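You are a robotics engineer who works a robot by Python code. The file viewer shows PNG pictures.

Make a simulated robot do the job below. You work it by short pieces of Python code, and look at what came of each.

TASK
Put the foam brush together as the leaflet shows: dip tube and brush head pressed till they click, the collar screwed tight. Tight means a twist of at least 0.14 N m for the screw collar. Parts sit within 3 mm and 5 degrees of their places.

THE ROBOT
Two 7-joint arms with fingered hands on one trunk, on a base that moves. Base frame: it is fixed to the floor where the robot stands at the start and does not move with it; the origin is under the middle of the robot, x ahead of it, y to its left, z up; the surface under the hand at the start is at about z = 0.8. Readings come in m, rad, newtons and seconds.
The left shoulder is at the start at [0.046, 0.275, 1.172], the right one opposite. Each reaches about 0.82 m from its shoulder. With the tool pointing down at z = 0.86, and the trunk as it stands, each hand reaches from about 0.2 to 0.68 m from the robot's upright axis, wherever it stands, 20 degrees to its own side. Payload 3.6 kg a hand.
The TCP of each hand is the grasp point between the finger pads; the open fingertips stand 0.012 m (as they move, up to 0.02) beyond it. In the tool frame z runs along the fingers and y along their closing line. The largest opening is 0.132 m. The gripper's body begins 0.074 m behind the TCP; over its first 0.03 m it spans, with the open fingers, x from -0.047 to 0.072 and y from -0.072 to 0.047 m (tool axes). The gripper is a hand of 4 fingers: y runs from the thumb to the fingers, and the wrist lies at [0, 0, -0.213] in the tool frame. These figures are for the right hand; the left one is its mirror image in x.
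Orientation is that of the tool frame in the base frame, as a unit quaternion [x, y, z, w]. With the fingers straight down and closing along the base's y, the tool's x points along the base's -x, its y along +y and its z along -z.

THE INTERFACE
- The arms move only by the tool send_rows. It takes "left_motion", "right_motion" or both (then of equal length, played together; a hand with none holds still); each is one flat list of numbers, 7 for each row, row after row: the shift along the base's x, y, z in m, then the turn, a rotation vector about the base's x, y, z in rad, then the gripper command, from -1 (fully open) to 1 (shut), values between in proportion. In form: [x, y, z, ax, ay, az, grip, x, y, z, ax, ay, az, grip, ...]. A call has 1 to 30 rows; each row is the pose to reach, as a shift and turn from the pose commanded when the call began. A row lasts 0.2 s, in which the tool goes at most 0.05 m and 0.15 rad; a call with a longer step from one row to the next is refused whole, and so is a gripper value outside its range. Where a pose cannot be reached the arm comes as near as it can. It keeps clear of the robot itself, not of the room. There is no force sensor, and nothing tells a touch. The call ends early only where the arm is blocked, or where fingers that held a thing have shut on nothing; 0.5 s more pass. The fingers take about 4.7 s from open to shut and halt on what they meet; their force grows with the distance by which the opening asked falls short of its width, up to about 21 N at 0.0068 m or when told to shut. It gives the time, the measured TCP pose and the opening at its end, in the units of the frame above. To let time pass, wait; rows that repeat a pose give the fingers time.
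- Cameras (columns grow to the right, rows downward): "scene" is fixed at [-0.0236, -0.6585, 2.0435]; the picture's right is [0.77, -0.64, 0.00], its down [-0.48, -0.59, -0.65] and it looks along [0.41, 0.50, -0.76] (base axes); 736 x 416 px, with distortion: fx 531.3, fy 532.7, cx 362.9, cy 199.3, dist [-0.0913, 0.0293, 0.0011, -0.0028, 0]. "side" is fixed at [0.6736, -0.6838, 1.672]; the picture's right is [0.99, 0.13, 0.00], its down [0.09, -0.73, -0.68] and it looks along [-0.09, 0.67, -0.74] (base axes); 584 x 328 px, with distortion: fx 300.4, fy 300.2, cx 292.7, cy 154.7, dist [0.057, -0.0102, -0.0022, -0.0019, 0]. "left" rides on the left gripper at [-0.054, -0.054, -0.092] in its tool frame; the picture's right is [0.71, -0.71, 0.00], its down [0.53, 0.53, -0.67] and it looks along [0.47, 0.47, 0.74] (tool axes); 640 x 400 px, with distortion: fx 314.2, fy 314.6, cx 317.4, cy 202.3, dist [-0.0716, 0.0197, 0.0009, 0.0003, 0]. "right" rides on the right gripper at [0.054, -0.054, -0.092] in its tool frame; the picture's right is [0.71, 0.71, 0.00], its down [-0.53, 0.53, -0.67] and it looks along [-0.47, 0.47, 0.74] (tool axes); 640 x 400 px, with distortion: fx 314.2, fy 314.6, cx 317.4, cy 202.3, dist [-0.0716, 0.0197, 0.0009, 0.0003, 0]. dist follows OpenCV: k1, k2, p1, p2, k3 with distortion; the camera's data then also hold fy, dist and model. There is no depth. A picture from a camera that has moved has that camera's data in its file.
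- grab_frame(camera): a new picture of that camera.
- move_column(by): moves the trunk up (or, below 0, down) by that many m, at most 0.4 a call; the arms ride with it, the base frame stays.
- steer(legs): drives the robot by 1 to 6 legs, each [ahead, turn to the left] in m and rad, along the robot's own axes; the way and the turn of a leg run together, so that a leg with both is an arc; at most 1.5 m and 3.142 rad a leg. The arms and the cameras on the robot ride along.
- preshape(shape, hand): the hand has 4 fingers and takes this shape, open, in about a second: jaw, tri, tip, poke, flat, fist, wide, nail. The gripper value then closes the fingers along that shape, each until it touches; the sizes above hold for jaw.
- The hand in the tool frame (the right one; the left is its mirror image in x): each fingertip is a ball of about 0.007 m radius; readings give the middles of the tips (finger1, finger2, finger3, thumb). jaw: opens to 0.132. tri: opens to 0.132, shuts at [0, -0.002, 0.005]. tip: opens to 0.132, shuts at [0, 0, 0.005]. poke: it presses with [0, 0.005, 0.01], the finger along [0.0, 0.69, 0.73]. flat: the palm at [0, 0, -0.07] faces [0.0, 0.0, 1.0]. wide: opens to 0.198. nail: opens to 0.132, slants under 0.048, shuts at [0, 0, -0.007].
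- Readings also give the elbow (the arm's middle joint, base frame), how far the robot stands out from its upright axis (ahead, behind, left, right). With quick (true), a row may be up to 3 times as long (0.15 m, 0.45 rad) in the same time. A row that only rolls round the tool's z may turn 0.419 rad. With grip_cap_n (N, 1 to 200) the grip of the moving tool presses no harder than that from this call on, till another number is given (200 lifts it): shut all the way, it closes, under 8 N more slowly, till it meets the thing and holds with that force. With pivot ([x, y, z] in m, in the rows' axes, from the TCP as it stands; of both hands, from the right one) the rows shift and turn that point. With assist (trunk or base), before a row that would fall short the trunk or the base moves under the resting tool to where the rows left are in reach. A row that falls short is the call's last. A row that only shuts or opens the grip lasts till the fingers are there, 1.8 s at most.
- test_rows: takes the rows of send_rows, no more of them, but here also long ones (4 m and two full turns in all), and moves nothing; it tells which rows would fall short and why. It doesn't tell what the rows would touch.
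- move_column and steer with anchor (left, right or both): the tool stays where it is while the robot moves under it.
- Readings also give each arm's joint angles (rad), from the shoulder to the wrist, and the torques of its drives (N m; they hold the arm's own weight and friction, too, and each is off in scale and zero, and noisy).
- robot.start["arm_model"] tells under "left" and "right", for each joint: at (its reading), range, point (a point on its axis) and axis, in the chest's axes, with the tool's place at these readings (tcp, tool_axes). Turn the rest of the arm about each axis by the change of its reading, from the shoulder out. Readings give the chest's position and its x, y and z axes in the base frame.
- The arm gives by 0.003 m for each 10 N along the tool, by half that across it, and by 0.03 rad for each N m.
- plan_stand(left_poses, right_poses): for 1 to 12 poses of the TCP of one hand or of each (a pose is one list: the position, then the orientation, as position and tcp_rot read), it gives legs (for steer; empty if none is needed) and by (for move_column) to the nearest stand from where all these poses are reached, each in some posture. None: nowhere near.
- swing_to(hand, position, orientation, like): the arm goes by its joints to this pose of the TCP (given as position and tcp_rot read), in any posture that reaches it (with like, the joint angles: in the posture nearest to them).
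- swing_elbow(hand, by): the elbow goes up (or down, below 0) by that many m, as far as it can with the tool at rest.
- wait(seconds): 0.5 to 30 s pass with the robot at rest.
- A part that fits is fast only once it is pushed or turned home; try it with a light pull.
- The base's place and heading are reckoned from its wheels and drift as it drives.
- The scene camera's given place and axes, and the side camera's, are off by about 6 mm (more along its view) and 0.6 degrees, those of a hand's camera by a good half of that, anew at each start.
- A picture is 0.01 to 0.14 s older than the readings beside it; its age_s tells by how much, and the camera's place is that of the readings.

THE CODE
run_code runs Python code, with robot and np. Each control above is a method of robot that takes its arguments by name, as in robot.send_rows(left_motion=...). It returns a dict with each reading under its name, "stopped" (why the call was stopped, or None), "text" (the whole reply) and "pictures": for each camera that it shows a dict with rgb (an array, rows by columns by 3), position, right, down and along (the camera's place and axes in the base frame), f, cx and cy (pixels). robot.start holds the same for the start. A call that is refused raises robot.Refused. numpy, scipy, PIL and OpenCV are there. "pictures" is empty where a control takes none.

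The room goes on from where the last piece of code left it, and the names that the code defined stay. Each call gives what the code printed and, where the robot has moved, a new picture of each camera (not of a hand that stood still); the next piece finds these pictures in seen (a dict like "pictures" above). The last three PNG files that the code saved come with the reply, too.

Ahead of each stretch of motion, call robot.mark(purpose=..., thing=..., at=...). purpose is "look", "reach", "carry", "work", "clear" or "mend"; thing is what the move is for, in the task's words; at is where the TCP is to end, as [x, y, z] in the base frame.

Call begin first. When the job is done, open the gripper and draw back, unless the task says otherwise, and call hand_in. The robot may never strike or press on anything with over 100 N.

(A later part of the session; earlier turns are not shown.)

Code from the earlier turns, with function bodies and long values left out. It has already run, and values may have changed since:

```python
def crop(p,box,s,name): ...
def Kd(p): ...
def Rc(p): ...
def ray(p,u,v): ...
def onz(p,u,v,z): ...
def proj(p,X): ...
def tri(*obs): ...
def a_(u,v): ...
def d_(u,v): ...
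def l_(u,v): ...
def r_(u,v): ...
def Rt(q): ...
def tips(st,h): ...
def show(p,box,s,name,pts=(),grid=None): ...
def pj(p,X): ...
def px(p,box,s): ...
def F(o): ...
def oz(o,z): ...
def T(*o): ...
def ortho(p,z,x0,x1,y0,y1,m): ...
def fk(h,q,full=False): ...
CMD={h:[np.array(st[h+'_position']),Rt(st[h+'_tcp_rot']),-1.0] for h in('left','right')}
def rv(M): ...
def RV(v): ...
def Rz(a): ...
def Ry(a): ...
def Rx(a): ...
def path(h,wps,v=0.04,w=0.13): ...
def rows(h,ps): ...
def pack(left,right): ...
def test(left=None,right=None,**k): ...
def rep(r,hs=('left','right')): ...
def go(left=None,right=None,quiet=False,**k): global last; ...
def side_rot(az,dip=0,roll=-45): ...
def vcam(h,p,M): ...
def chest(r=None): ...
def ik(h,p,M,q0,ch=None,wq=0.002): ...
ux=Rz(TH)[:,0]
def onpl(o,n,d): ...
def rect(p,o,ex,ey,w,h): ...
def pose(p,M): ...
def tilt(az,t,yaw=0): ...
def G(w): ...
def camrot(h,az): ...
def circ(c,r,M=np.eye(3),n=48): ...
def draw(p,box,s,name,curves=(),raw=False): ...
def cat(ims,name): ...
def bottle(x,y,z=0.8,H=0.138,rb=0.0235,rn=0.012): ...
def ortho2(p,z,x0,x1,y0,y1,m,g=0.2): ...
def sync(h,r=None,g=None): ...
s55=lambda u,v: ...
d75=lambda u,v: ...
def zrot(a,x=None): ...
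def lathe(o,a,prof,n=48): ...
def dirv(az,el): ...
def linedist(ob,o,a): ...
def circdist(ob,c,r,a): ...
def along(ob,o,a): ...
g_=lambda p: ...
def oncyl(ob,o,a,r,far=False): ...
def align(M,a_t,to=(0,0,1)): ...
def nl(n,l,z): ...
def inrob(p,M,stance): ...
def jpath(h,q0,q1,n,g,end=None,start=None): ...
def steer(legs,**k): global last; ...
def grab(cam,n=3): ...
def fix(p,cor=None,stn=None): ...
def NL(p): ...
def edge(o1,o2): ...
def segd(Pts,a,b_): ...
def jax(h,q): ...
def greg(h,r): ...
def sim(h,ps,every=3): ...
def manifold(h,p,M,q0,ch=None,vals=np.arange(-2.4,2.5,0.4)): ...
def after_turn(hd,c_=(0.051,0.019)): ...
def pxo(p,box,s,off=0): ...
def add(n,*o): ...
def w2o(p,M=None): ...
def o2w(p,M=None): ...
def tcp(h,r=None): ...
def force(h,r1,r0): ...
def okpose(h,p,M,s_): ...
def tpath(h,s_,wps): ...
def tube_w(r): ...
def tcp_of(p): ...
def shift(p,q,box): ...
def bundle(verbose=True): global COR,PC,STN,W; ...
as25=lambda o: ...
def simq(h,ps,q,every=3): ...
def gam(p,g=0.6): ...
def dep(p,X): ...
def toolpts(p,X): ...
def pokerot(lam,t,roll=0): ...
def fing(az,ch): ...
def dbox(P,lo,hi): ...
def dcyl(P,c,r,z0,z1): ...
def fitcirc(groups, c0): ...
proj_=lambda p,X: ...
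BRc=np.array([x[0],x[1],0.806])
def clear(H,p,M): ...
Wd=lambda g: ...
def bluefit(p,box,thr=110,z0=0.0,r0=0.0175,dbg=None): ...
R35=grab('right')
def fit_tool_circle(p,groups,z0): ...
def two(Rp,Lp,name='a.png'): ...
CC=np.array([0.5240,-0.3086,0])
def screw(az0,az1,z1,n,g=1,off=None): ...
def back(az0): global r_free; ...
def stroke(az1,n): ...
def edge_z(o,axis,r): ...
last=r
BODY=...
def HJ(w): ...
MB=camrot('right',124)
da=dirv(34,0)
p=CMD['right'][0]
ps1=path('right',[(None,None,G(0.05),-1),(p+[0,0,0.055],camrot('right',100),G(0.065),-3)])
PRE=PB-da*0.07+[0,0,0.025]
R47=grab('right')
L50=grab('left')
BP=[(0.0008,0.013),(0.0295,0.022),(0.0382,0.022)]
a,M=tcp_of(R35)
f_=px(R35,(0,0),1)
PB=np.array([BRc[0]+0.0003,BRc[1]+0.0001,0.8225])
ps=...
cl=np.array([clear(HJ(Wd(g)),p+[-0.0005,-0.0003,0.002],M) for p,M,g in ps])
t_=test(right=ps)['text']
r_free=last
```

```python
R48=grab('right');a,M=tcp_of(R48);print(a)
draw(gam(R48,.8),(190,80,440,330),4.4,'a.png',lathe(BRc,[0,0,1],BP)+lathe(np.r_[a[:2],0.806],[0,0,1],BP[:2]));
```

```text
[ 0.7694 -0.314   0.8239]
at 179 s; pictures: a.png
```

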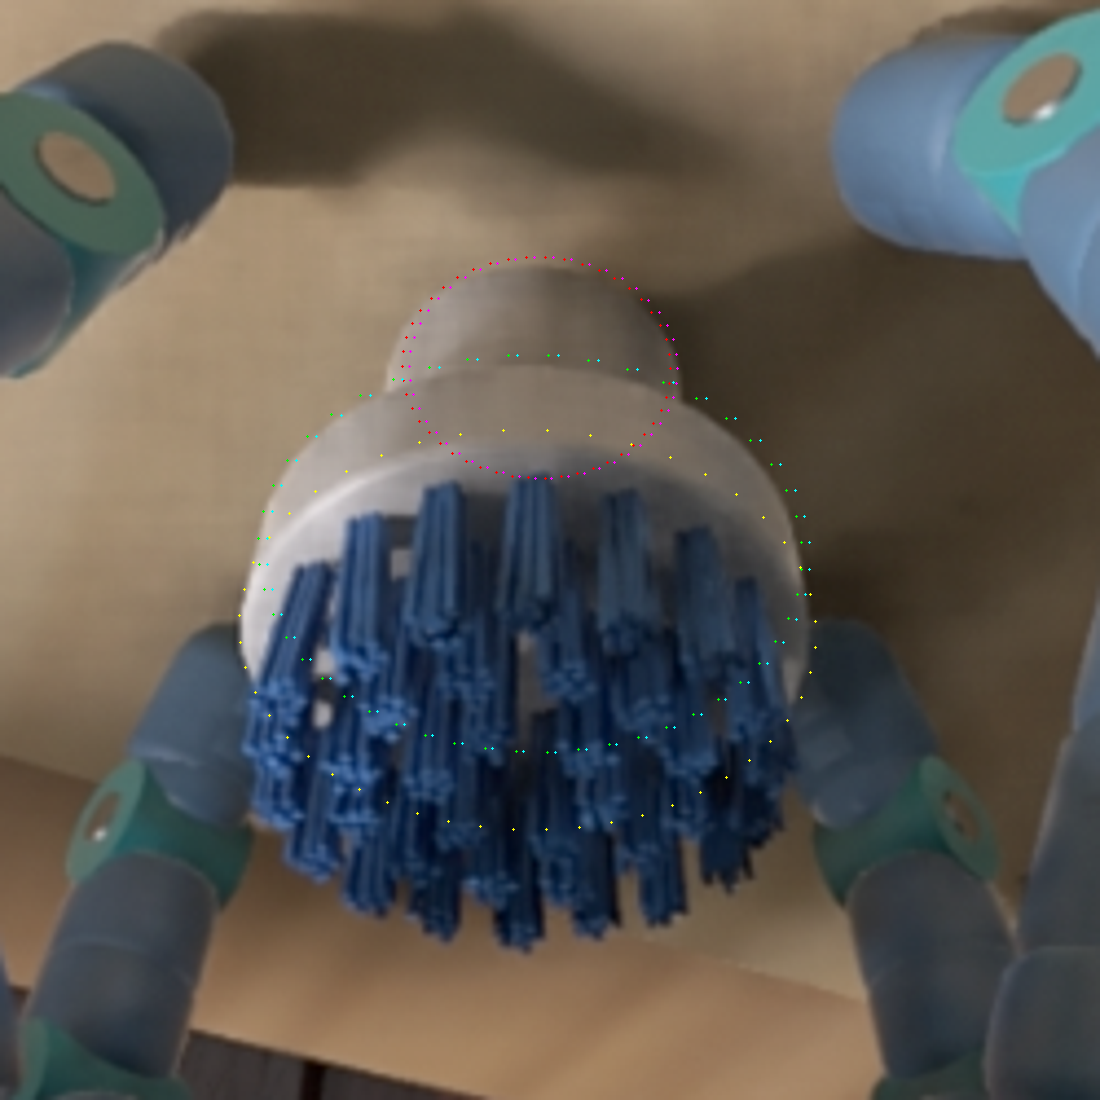

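```python
P4=CMD['right'][0]-da*0.0007+dirv(304,0)*0.0007
go(right=path('right',[(P4,None,G(0.043),-5),(None,None,1,-1),(None,None,1,-1)]),grip_cap_n=6)
```

```text
t 182.2 stopped None
right [ 0.7675 -0.3163  0.8244] err [-0.0014 -0.0011  0.0019] rot err [ 0.0015  0.0013 -0.0006] w 0.0233
  q [1.33, 0.466, -1.292, 0.742, -1.658, 1.375, -2.199] tau [17.43, 3.7, 4.05, 0.62, -0.02, -0.02, -0.05] elbow [0.5426, -0.4855, 1.0971]
  tips [[0.0198, 0.0004, 0.0046], [0.0008, 0.0195, 0.0049], [-0.0161, 0.0004, 0.0052], [-0.0006, -0.0167, 0.0051]]
base [0.1311, -0.2505, 0.227] chest [0.1351, -0.2527, 1.1484] [0.0286, 0.0066, 0.9996] [-0.425, 0.25]
at 182 s; pictures: scene, right, side
```

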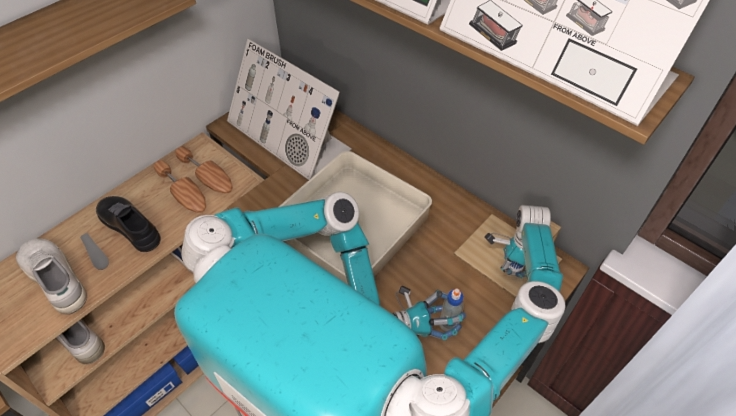

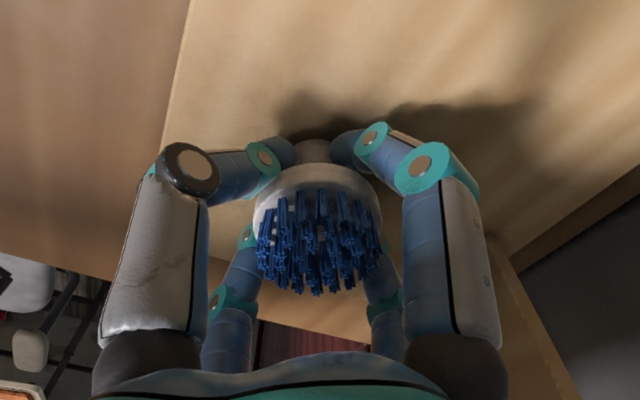

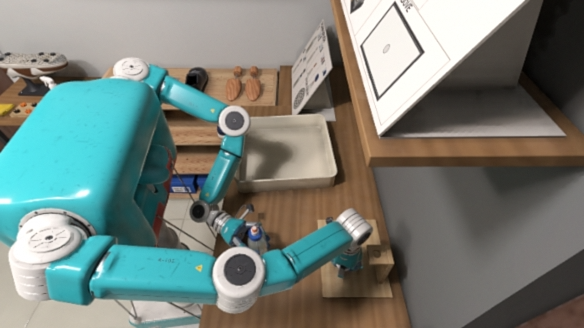

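```python
R49=grab('right')
robot.mark(purpose='carry',thing='brush head',at=[0.525,-0.310,0.975])
go(right=path('right',[(P4+[0,0,0.006]-0.002*ux,None,None,-2),(P4+[0,0,0.02]-0.04*ux,None,None,-3)]),grip_cap_n=20)
```

```text
t 183.7 stopped None
right [ 0.7293 -0.3216  0.8462] err [-0.     -0.0009  0.0037] rot err [ 0.      0.     -0.0006] w 0.024
  q [1.312, 0.637, -1.295, 1.133, -1.67, 1.405, -1.977] tau [16.72, 3.61, 5.64, 0.57, 0.07, 0.06, -0.1] elbow [0.5432, -0.5422, 1.1088]
  tips [[0.0195, 0.0005, 0.0054], [0.0005, 0.0176, 0.0035], [-0.0141, 0.0008, 0.004], [0.0, -0.0157, 0.0047]]
base [0.1311, -0.2505, 0.227] chest [0.1351, -0.2527, 1.1484] [0.0286, 0.0066, 0.9996] [-0.425, 0.25]
at 184 s; pictures: scene, right, side
```

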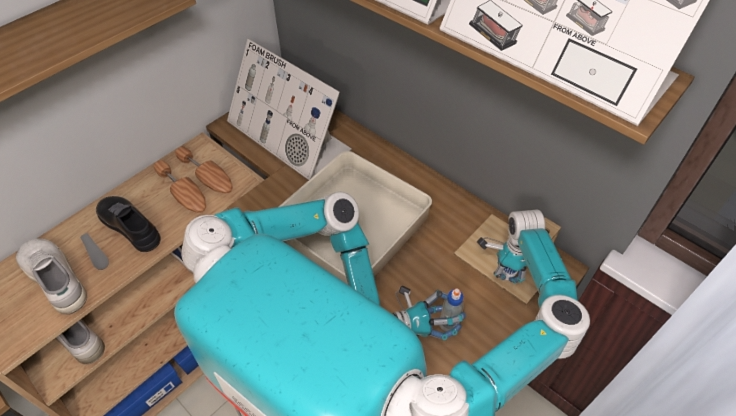

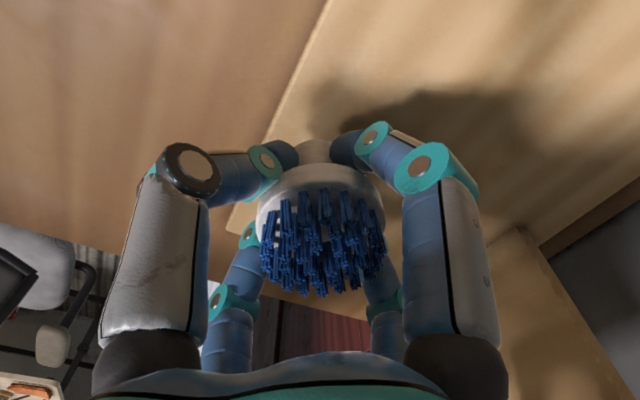

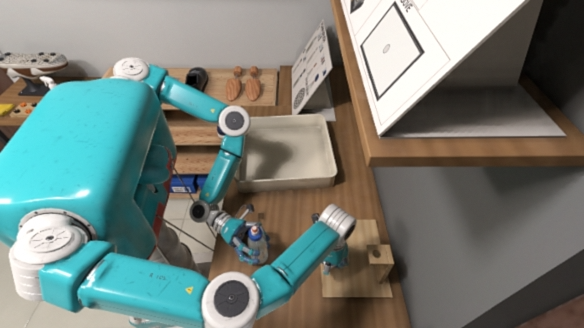

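```python
R50=grab('right');print(shift(R49,R50,(255,190,380,295)),shift(R49,R50,(296,135,332,175)))
cat([show(gam(p,.7),(235,120,400,305),5.5,None) for p in (R49,R50)],'a.png')
```

```text
[4.47 1.43] [4.55 2.12]
at 184 s; pictures: a.png
```

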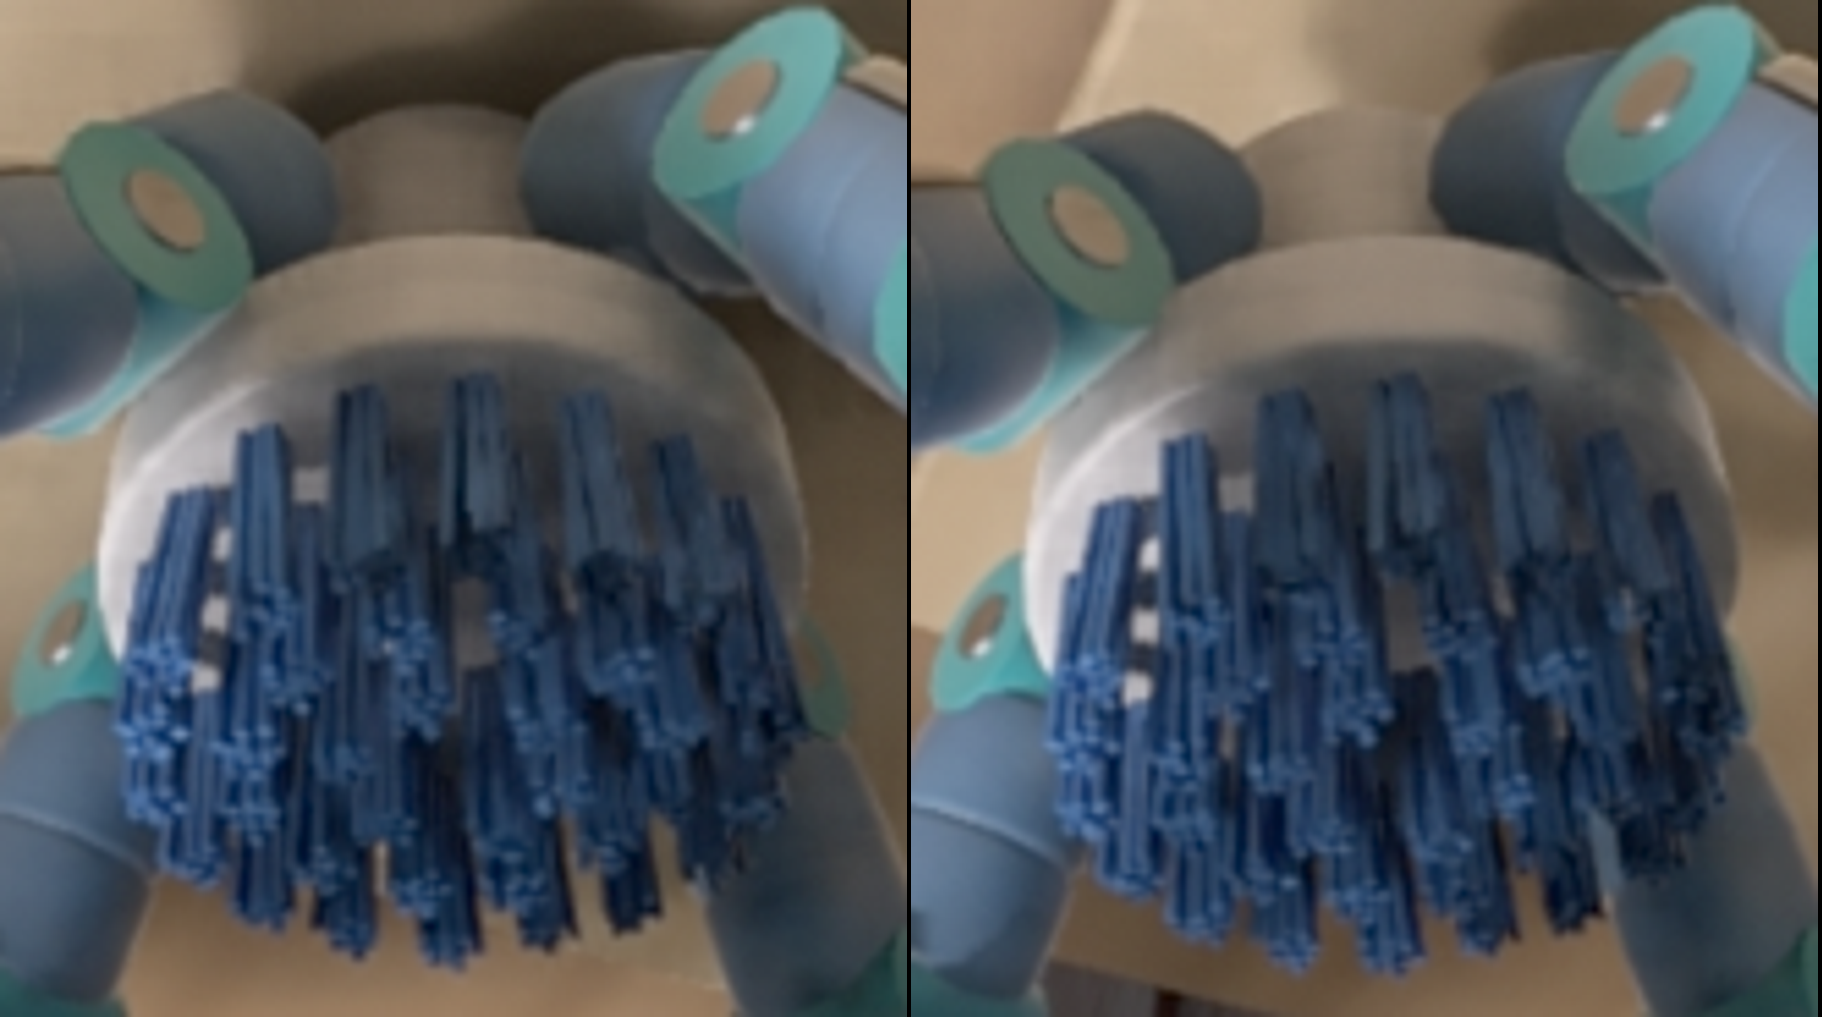

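```python
BO=np.array([0.0027,0.0015,0]);MS=camrot('right',205);P5=np.r_[CC[:2],0.978]-MS@BO
ps=path('right',[([0.67,-0.322,0.90],camrot('right',145),None,-3),([0.60,-0.315,1.0],camrot('right',178),None,-4),(P5+[0,0,0.026],MS,None,-5),(P5,None,None,0.007)])
t_=test(right=ps)['text'];print(t_)
if t_.startswith('every'): go(right=ps);r_free=last
```

```text
every row is in reach
right fingertips at the last pose, as now bent (base frame): [[0.508, -0.305, 0.975], [0.532, -0.295, 0.976], [0.539, -0.317, 0.976], [0.52, -0.327, 0.976]]
t 187.4 stopped None
right [ 0.5266 -0.3125  0.9801] err [ 0.0006 -0.0016  0.0021] rot err [-0.0036  0.0027 -0.0049] w 0.0238
  q [1.452, 0.899, -1.178, 2.084, -1.492, 1.604, -2.649] tau [12.85, 2.82, 5.9, 0.05, -0.05, -0.04, -0.03] elbow [0.5373, -0.6014, 1.1834]
  tips [[0.0195, 0.0005, 0.0054], [0.0005, 0.0176, 0.0035], [-0.0141, 0.0008, 0.004], [0.0, -0.0157, 0.0047]]
base [0.1311, -0.2505, 0.227] chest [0.136, -0.2517, 1.1482] [0.0284, 0.0066, 0.9996] [-0.425, 0.25]
at 187 s; pictures: scene, right, side
```

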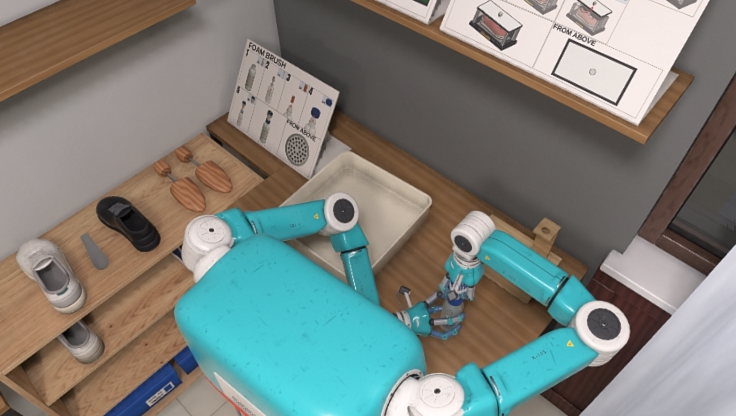

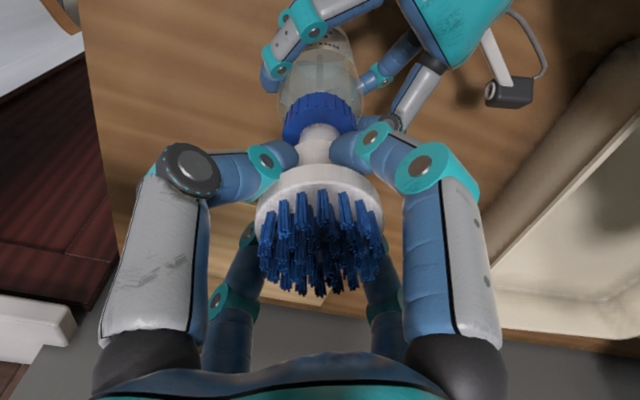

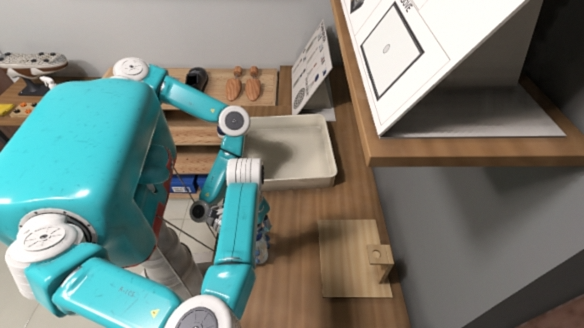

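```python
R51=grab('right');L51=grab('left');print(shift(R50,R51,(255,190,380,295)))
cat([show(gam(R51,.8),(250,70,390,230),6.5,None),show(gam(L51,.7),(560,145,640,305),6.5,None)],'a.png')
```

```text
[-1.51 -0.14]
at 187 s; pictures: a.png
```

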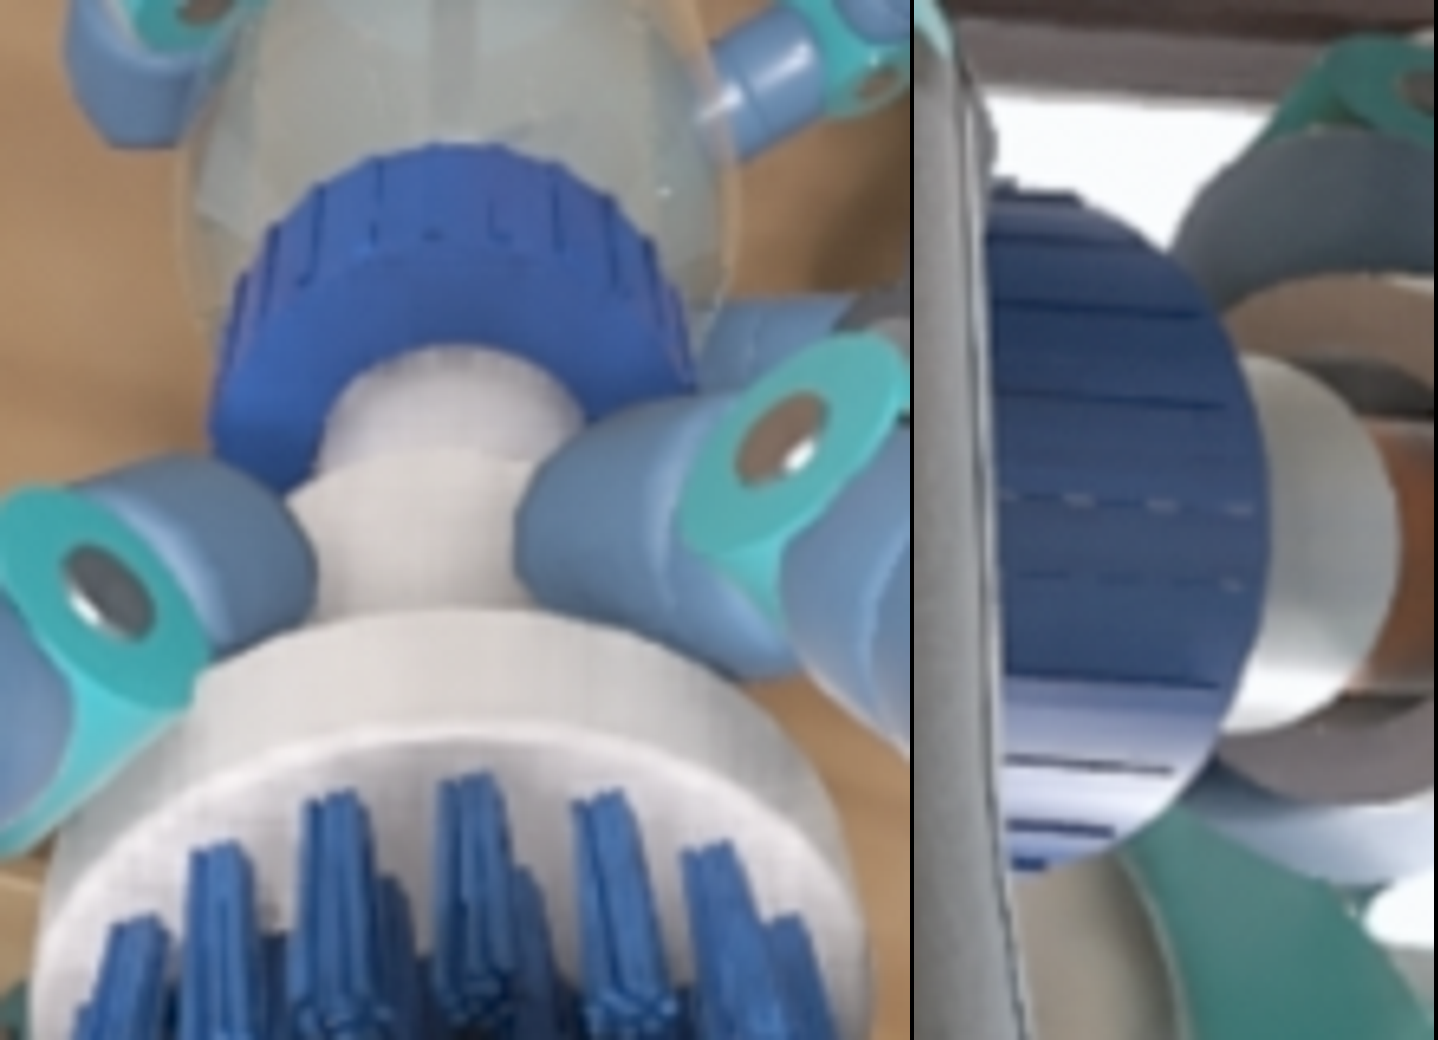

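```python
P6=CMD['right'][0]+0.00065*dirv(203,0)+0.0008*dirv(115,0);P6[2]=0.967
robot.mark(purpose='work',thing='brush head',at=[float(P6[0]),float(P6[1]),0.962])
go(right=path('right',[(P6+[0,0,0.0095],None,None,-1),(P6,None,None,-4)]));force('right',last,r_free)
```

```text
t 188.9 stopped None
right [ 0.525  -0.3119  0.9717] err [-0.0001 -0.0014  0.0047] rot err [-0.0016  0.0023 -0.0049] w 0.0239
  q [1.436, 0.89, -1.189, 2.089, -1.517, 1.592, -2.644] tau [11.56, 3.39, 4.64, 0.15, 0.04, 0.03, -0.1] elbow [0.5362, -0.6006, 1.1785]
  tips [[0.0189, -0.001, 0.0046], [0.0005, 0.0176, 0.0035], [-0.0141, 0.0008, 0.004], [0.0, -0.0157, 0.0047]]
base [0.1311, -0.2505, 0.227] chest [0.1358, -0.2517, 1.1483] [0.0282, 0.0066, 0.9996] [-0.425, 0.25]
dtau [-1.28  0.57 -1.26 -0.03  0.09  0.07 -0.07] force on tool [-0.   0.9  3.4] Fz only 3.7
at 189 s; pictures: scene, right, side
```

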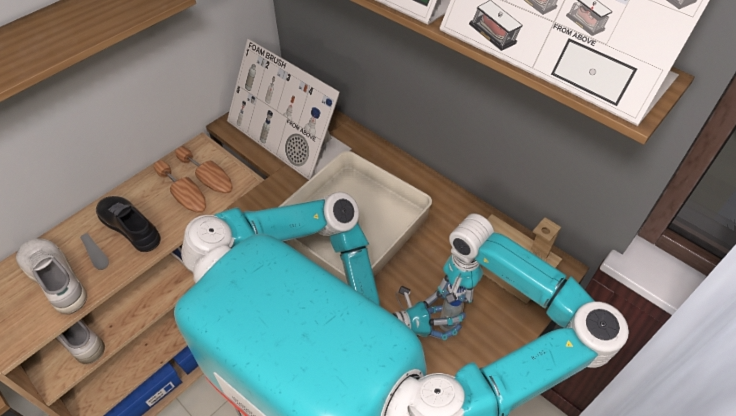

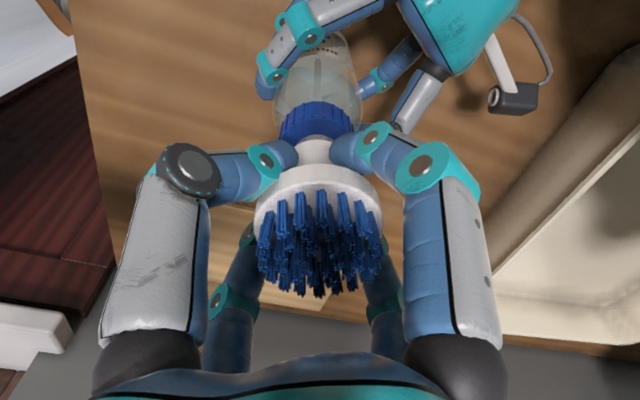

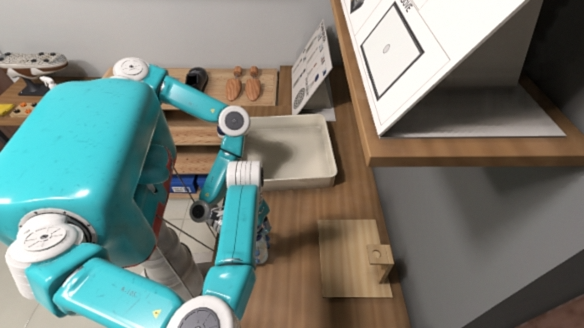

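```python
R52=grab('right');L52=grab('left');print(shift(R51,R52,(255,190,380,295)))
def two(Rp,Lp,name='a.png'): cat([show(gam(Rp,1.0),(250,70,390,230),6.5,None),show(gam(Lp,.7),(560,145,640,305),6.5,None)],name)
two(R52,L52)
```

```text
[-0.76  0.13]
at 189 s; pictures: a.png
```

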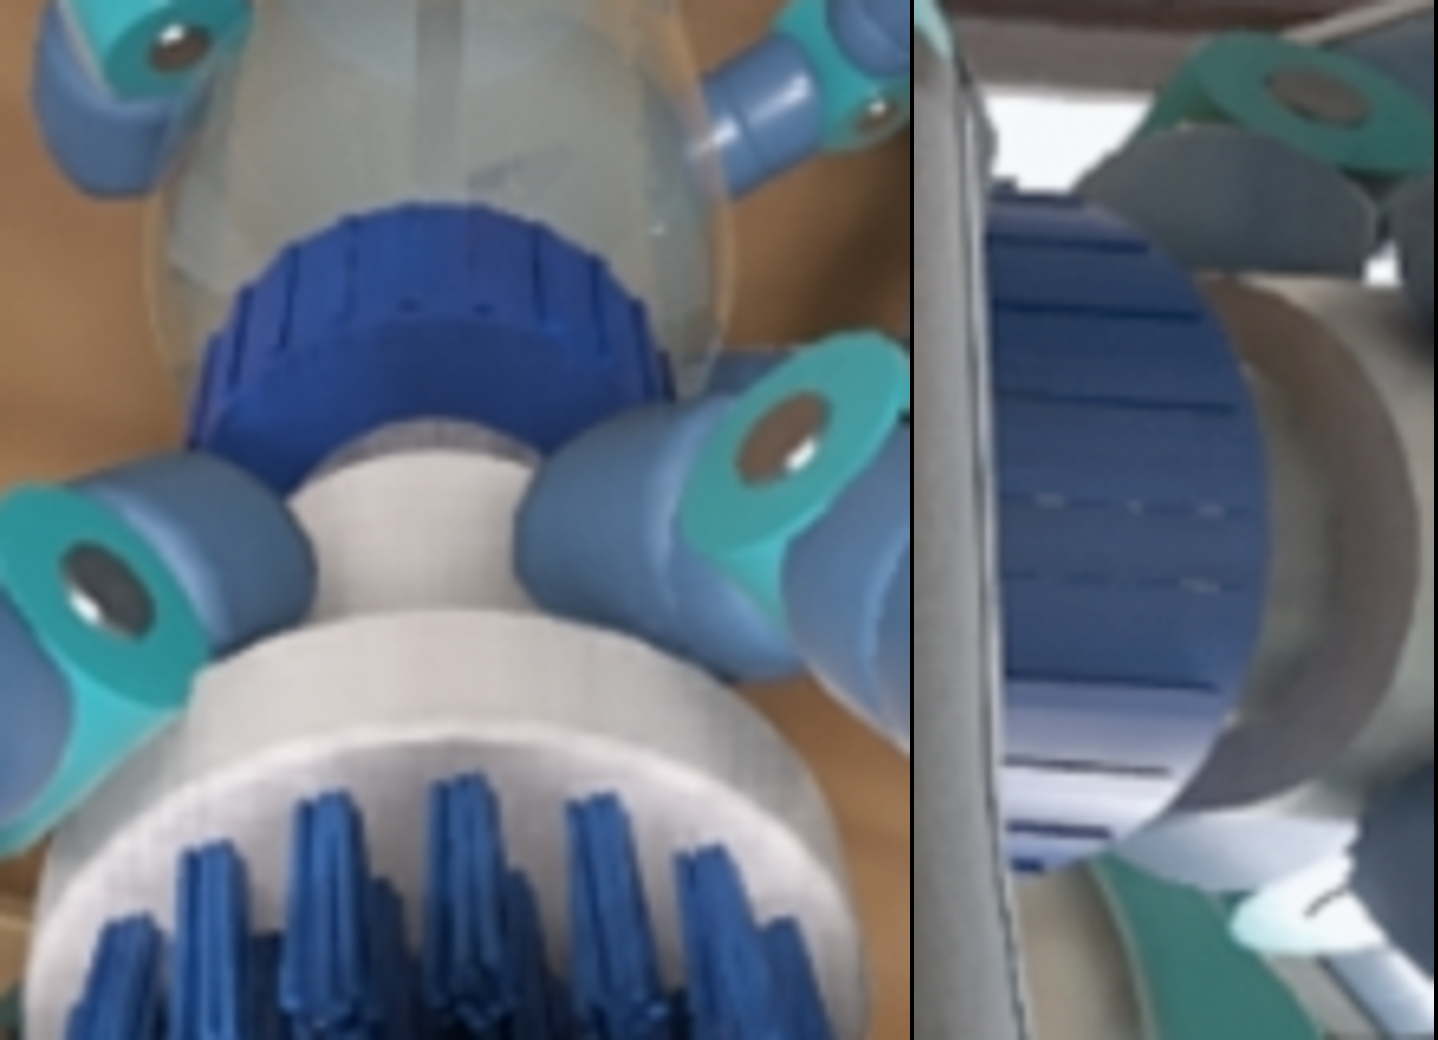

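```python
P7=P6.copy();P7[2]=0.951
go(right=path('right',[(P7,None,None,-6)]));force('right',last,r_free)
R53=grab('right');L53=grab('left');print(shift(R52,R53,(255,190,380,295)));two(R53,L53)
```

```text
t 190.6 stopped None
right [ 0.5252 -0.3123  0.9607] err [ 0.0001 -0.0018  0.0097] rot err [ 0.002  -0.0003 -0.0026] w 0.0248
  q [1.417, 0.887, -1.201, 2.089, -1.546, 1.578, -2.646] tau [8.11, 2.55, 1.41, 0.43, -0.15, -0.15, -0.05] elbow [0.5372, -0.5988, 1.1718]
  tips [[0.0189, -0.001, 0.0046], [0.0005, 0.0176, 0.0035], [-0.0141, 0.0008, 0.004], [0.0, -0.0157, 0.0047]]
base [0.1311, -0.2505, 0.227] chest [0.1341, -0.2514, 1.1502] [0.0276, 0.0066, 0.9996] [-0.425, 0.25]
dtau [-4.74 -0.29 -4.5   0.11 -0.09 -0.11 -0.02] force on tool [-0.6 -0.  14.7] Fz only 14.4
[-1.33  2.56]
at 191 s; pictures: scene, right, side, a.png
```

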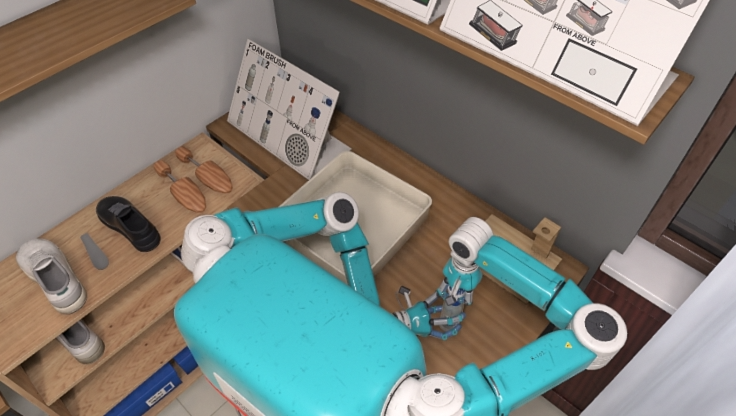

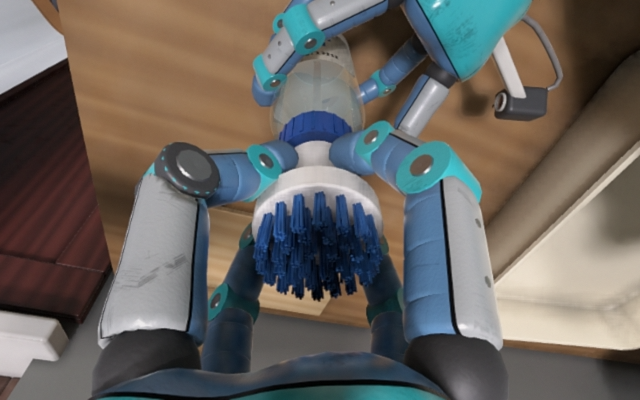

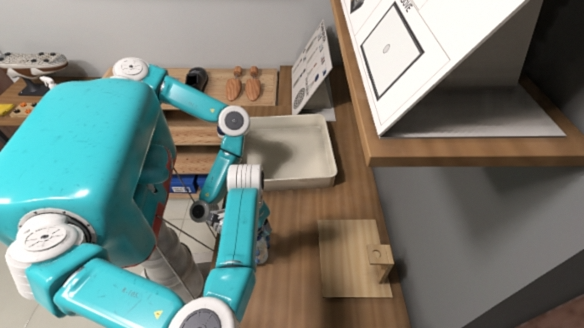

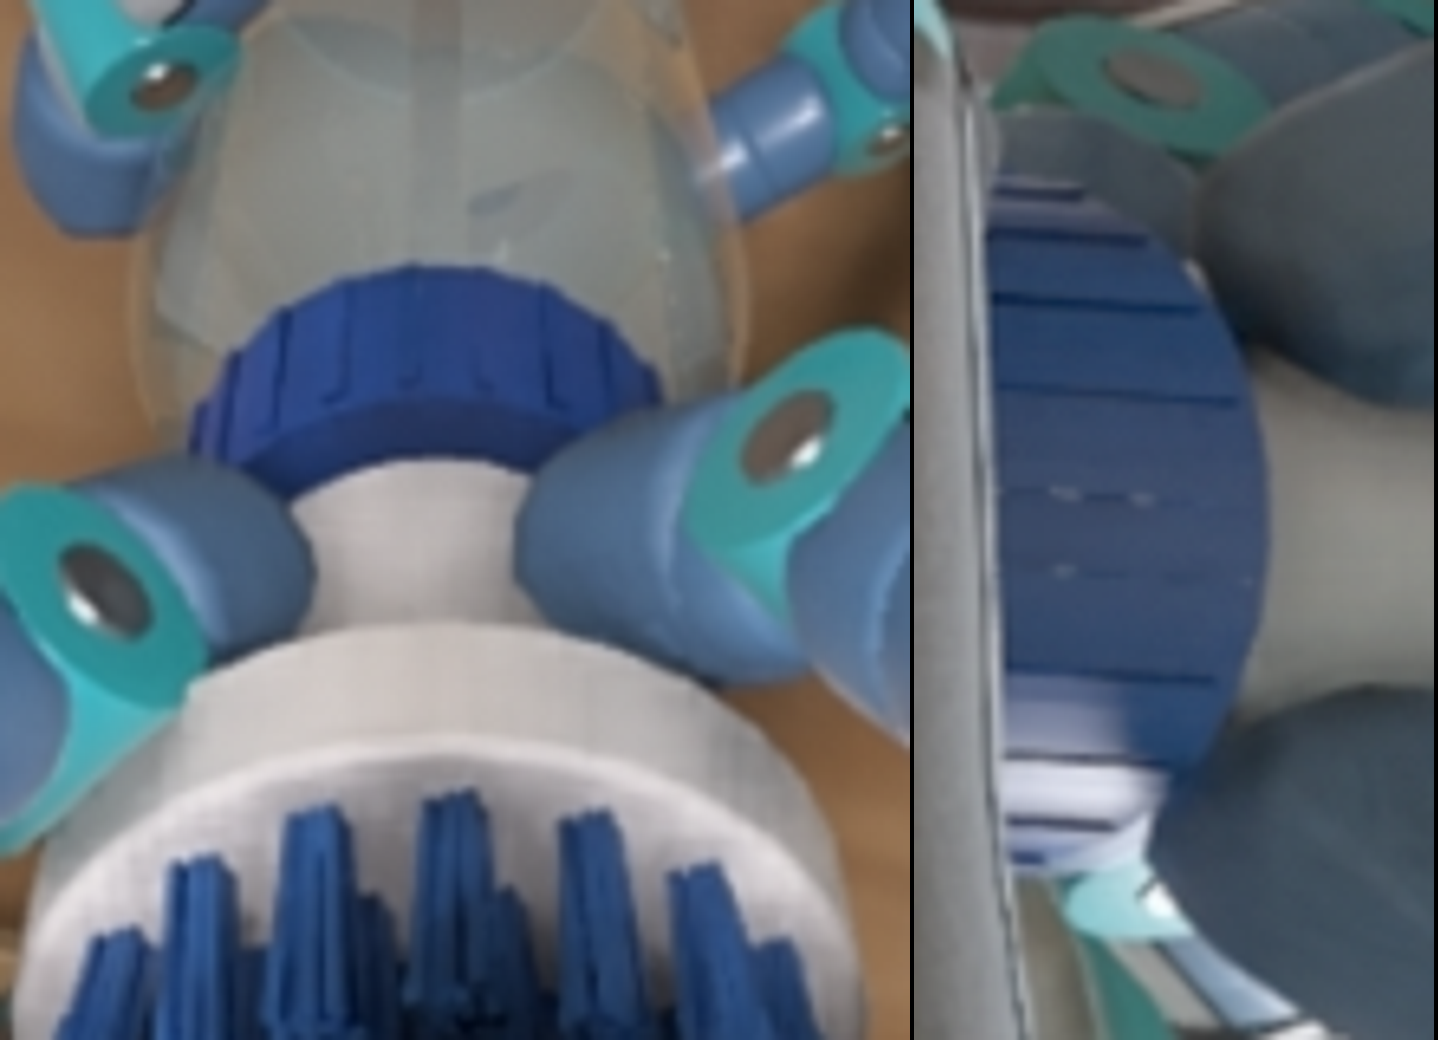

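```python
P7[2]=0.9445
go(right=path('right',[(P7,None,None,-3)]));force('right',last,r_free)
R54=grab('right');L54=grab('left');print(shift(R53,R54,(255,190,380,295)))
zc=last['right_position'][2]
P8=P7.copy();P8[2]=zc-0.002
go(right=path('right',[(P8,None,None,-3)]));force('right',last,r_free)
R55=grab('right');L55=grab('left')
def prof(p,v0=100,v1=175):
    im=p['rgb'][v0:v1,313:321].astype(float).mean(1);return im
cat([show(gam(p,0.9),(285,95,350,180),9,None) for p in (R53,R54,R55)],'a.png')
```

```text
t 191.7 stopped None
right [ 0.5256 -0.3106  0.9599] err [ 0.0005 -0.0001  0.0154] rot err [ 0.0056 -0.003  -0.0026] w 0.0254
  q [1.412, 0.887, -1.203, 2.089, -1.553, 1.574, -2.648] tau [4.76, 0.58, -1.6, 0.34, -0.09, -0.58, -0.09] elbow [0.5376, -0.6025, 1.1716]
  tips [[0.0197, 0.0006, 0.0038], [0.0005, 0.0176, 0.0035], [-0.0133, 0.0001, 0.003], [0.0, -0.0157, 0.0047]]
base [0.1311, -0.2505, 0.227] chest [0.1337, -0.2515, 1.1502] [0.0272, 0.0065, 0.9996] [-0.425, 0.25]
dtau [-8.09 -2.26 -7.52 -0.01 -0.03 -0.53 -0.06] force on tool [-0.2 -2.3 26. ] Fz only 25.0
[1.8  2.61]
t 192.8 stopped None
right [ 0.525  -0.3116  0.9605] err [-0.0001 -0.0011  0.0026] rot err [-0.0016  0.0023 -0.0026] w 0.0252
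  q [1.417, 0.885, -1.199, 2.091, -1.541, 1.58, -2.642] tau [12.79, 2.63, 5.61, 0.71, 0.08, -0.1, -0.07] elbow [0.5368, -0.598, 1.1712]
  tips [[0.0196, 0.0004, 0.0054], [0.0005, 0.0176, 0.0035], [-0.0133, 0.0001, 0.003], [0.0, -0.0157, 0.0047]]
base [0.1311, -0.2505, 0.227] chest [0.135, -0.2509, 1.1492] [0.0284, 0.0066, 0.9996] [-0.425, 0.25]
dtau [-0.05 -0.19 -0.3   0.39  0.13 -0.06 -0.04] force on tool [ 0.8 -0.1  0.3] Fz only 0.6
at 193 s; pictures: scene, side, a.png
```

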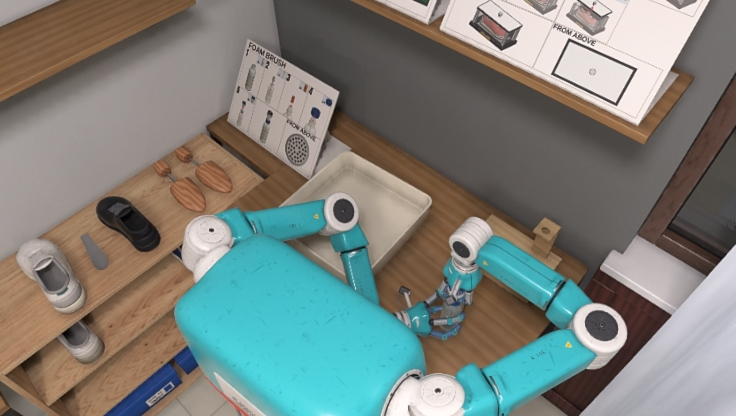

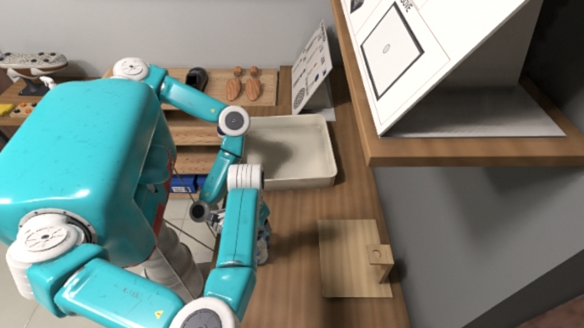

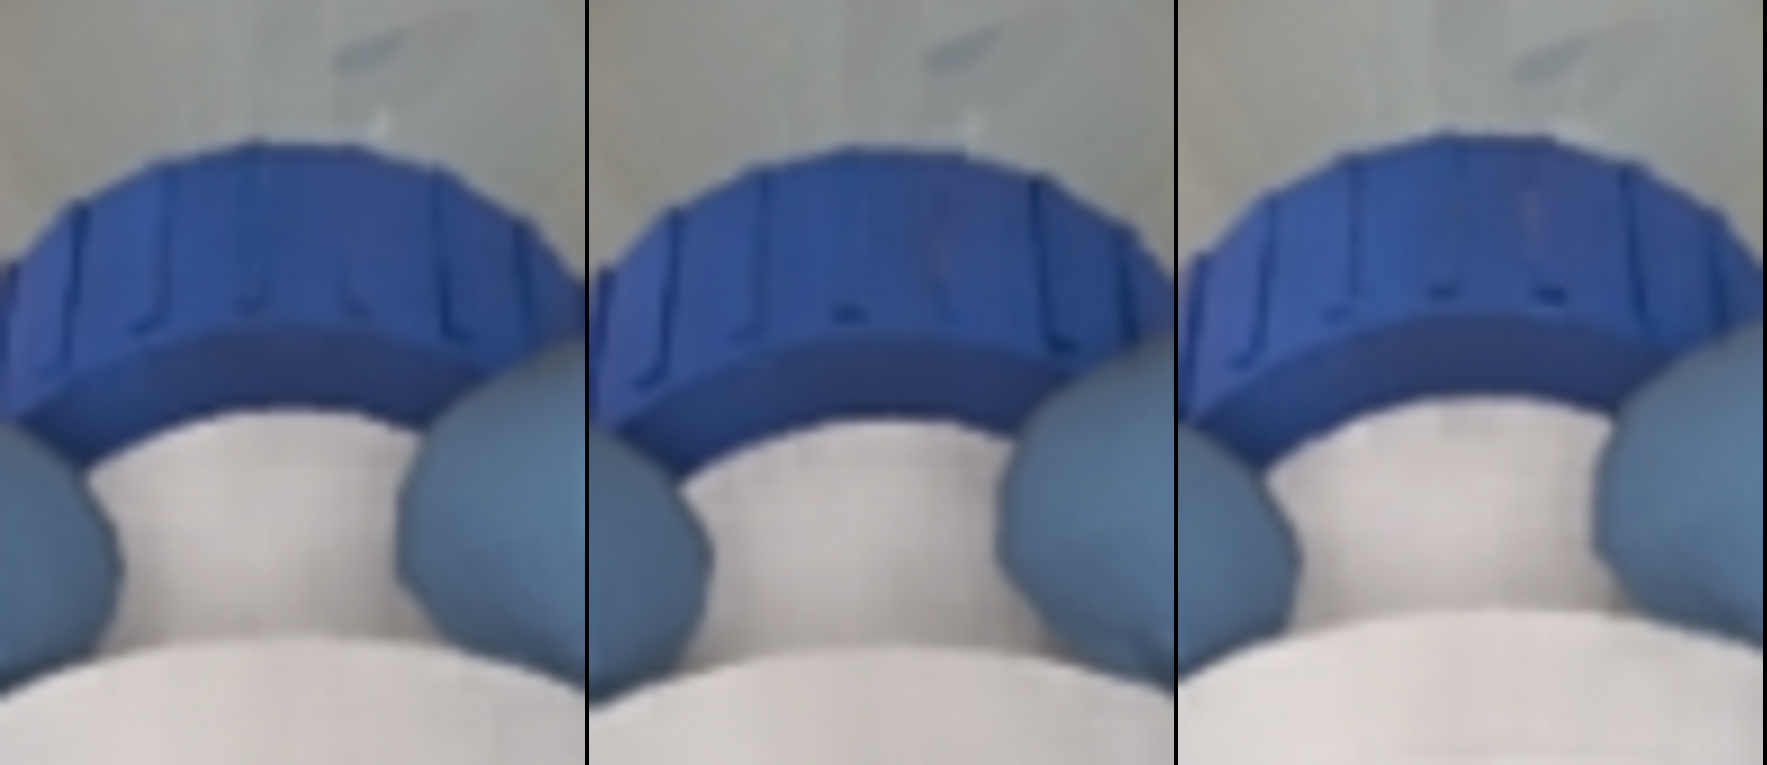

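```python
r0=last
go(right=path('right',[(P8+[0,0,0.007],None,None,-3)]));force('right',last,r_free);force('left',last,r0);rep(last,['left'])
R56=grab('right');L56=grab('left')
cat([show(gam(p,0.9),(285,95,350,180),9,None) for p in (R55,R56)]+[show(gam(p,.7),(560,165,640,290),6,None) for p in (L55,L56)],'a.png')
```

```text
t 193.9 stopped None
right [ 0.525  -0.3112  0.9649] err [-0.0001 -0.0007  0.    ] rot err [-0.0036  0.0027 -0.0026] w 0.0243
  q [1.424, 0.887, -1.196, 2.089, -1.532, 1.587, -2.642] tau [16.05, 2.84, 8.23, 0.16, 0.14, -0.01, -0.05] elbow [0.5374, -0.6008, 1.1751]
  tips [[0.0196, 0.0004, 0.0054], [0.0005, 0.0176, 0.0035], [-0.0134, 0.0, 0.0042], [0.0, -0.0157, 0.0047]]
base [0.1311, -0.2505, 0.227] chest [0.1353, -0.251, 1.1493] [0.0285, 0.0065, 0.9996] [-0.425, 0.25]
dtau [ 3.2   0.02  2.32 -0.11  0.19  0.03 -0.02] force on tool [ 0.8 -0.1 -9. ] Fz only -8.7
dtau [-1.33  0.82 -2.09  0.63  0.95  0.93  0.02] force on tool [-0.   0.1  5.9] Fz only 5.4
t 193.9 stopped None
left [ 0.5311 -0.3132  0.8612] err [-0.0008  0.0004  0.0017] rot err [-0.0037 -0.0055  0.0018] w 0.0572
  q [1.388, -0.016, -2.042, 1.689, -0.403, -1.497, -0.168] tau [9.89, 2.55, 2.71, 1.44, 0.63, 0.71, 0.05] elbow [0.404, -0.0023, 1.0586]
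  tips [[-0.0351, -0.0002, 0.0039], [-0.0009, 0.0362, 0.0044], [0.0334, 0.0001, 0.0046], [0.0, -0.0328, 0.0051]]
base [0.1311, -0.2505, 0.227] chest [0.1353, -0.251, 1.1493] [0.0285, 0.0065, 0.9996] [-0.425, 0.25]
at 194 s; pictures: scene, right, side
```

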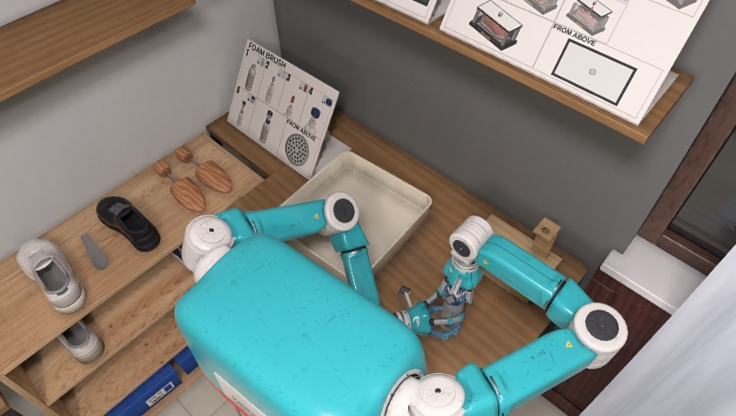

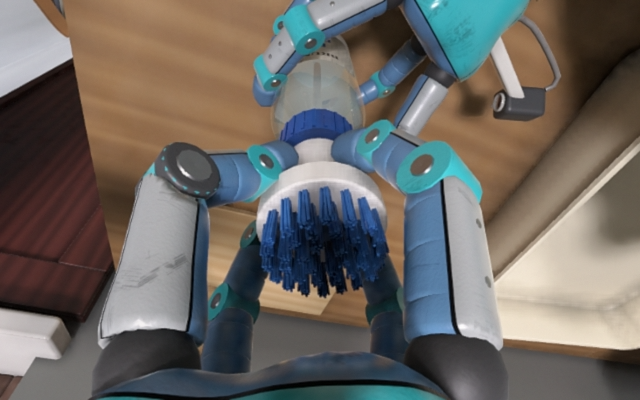

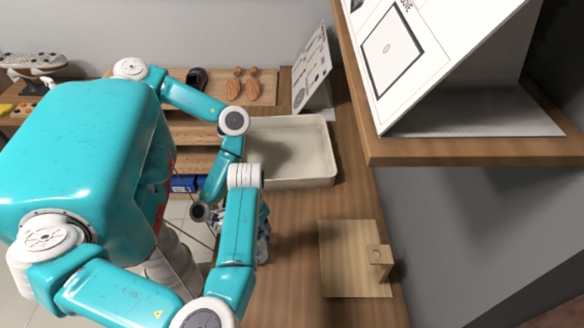

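```python
R56=grab('right');L56=grab('left')
cat([show(gam(p,0.9),(285,95,350,180),9,None) for p in (R55,R56)],'d.png');cat([show(gam(p,.7),(130,120,640,310),2,None) for p in (L55,L56)],'e.png')
```

```text
at 194 s; pictures: d.png
```

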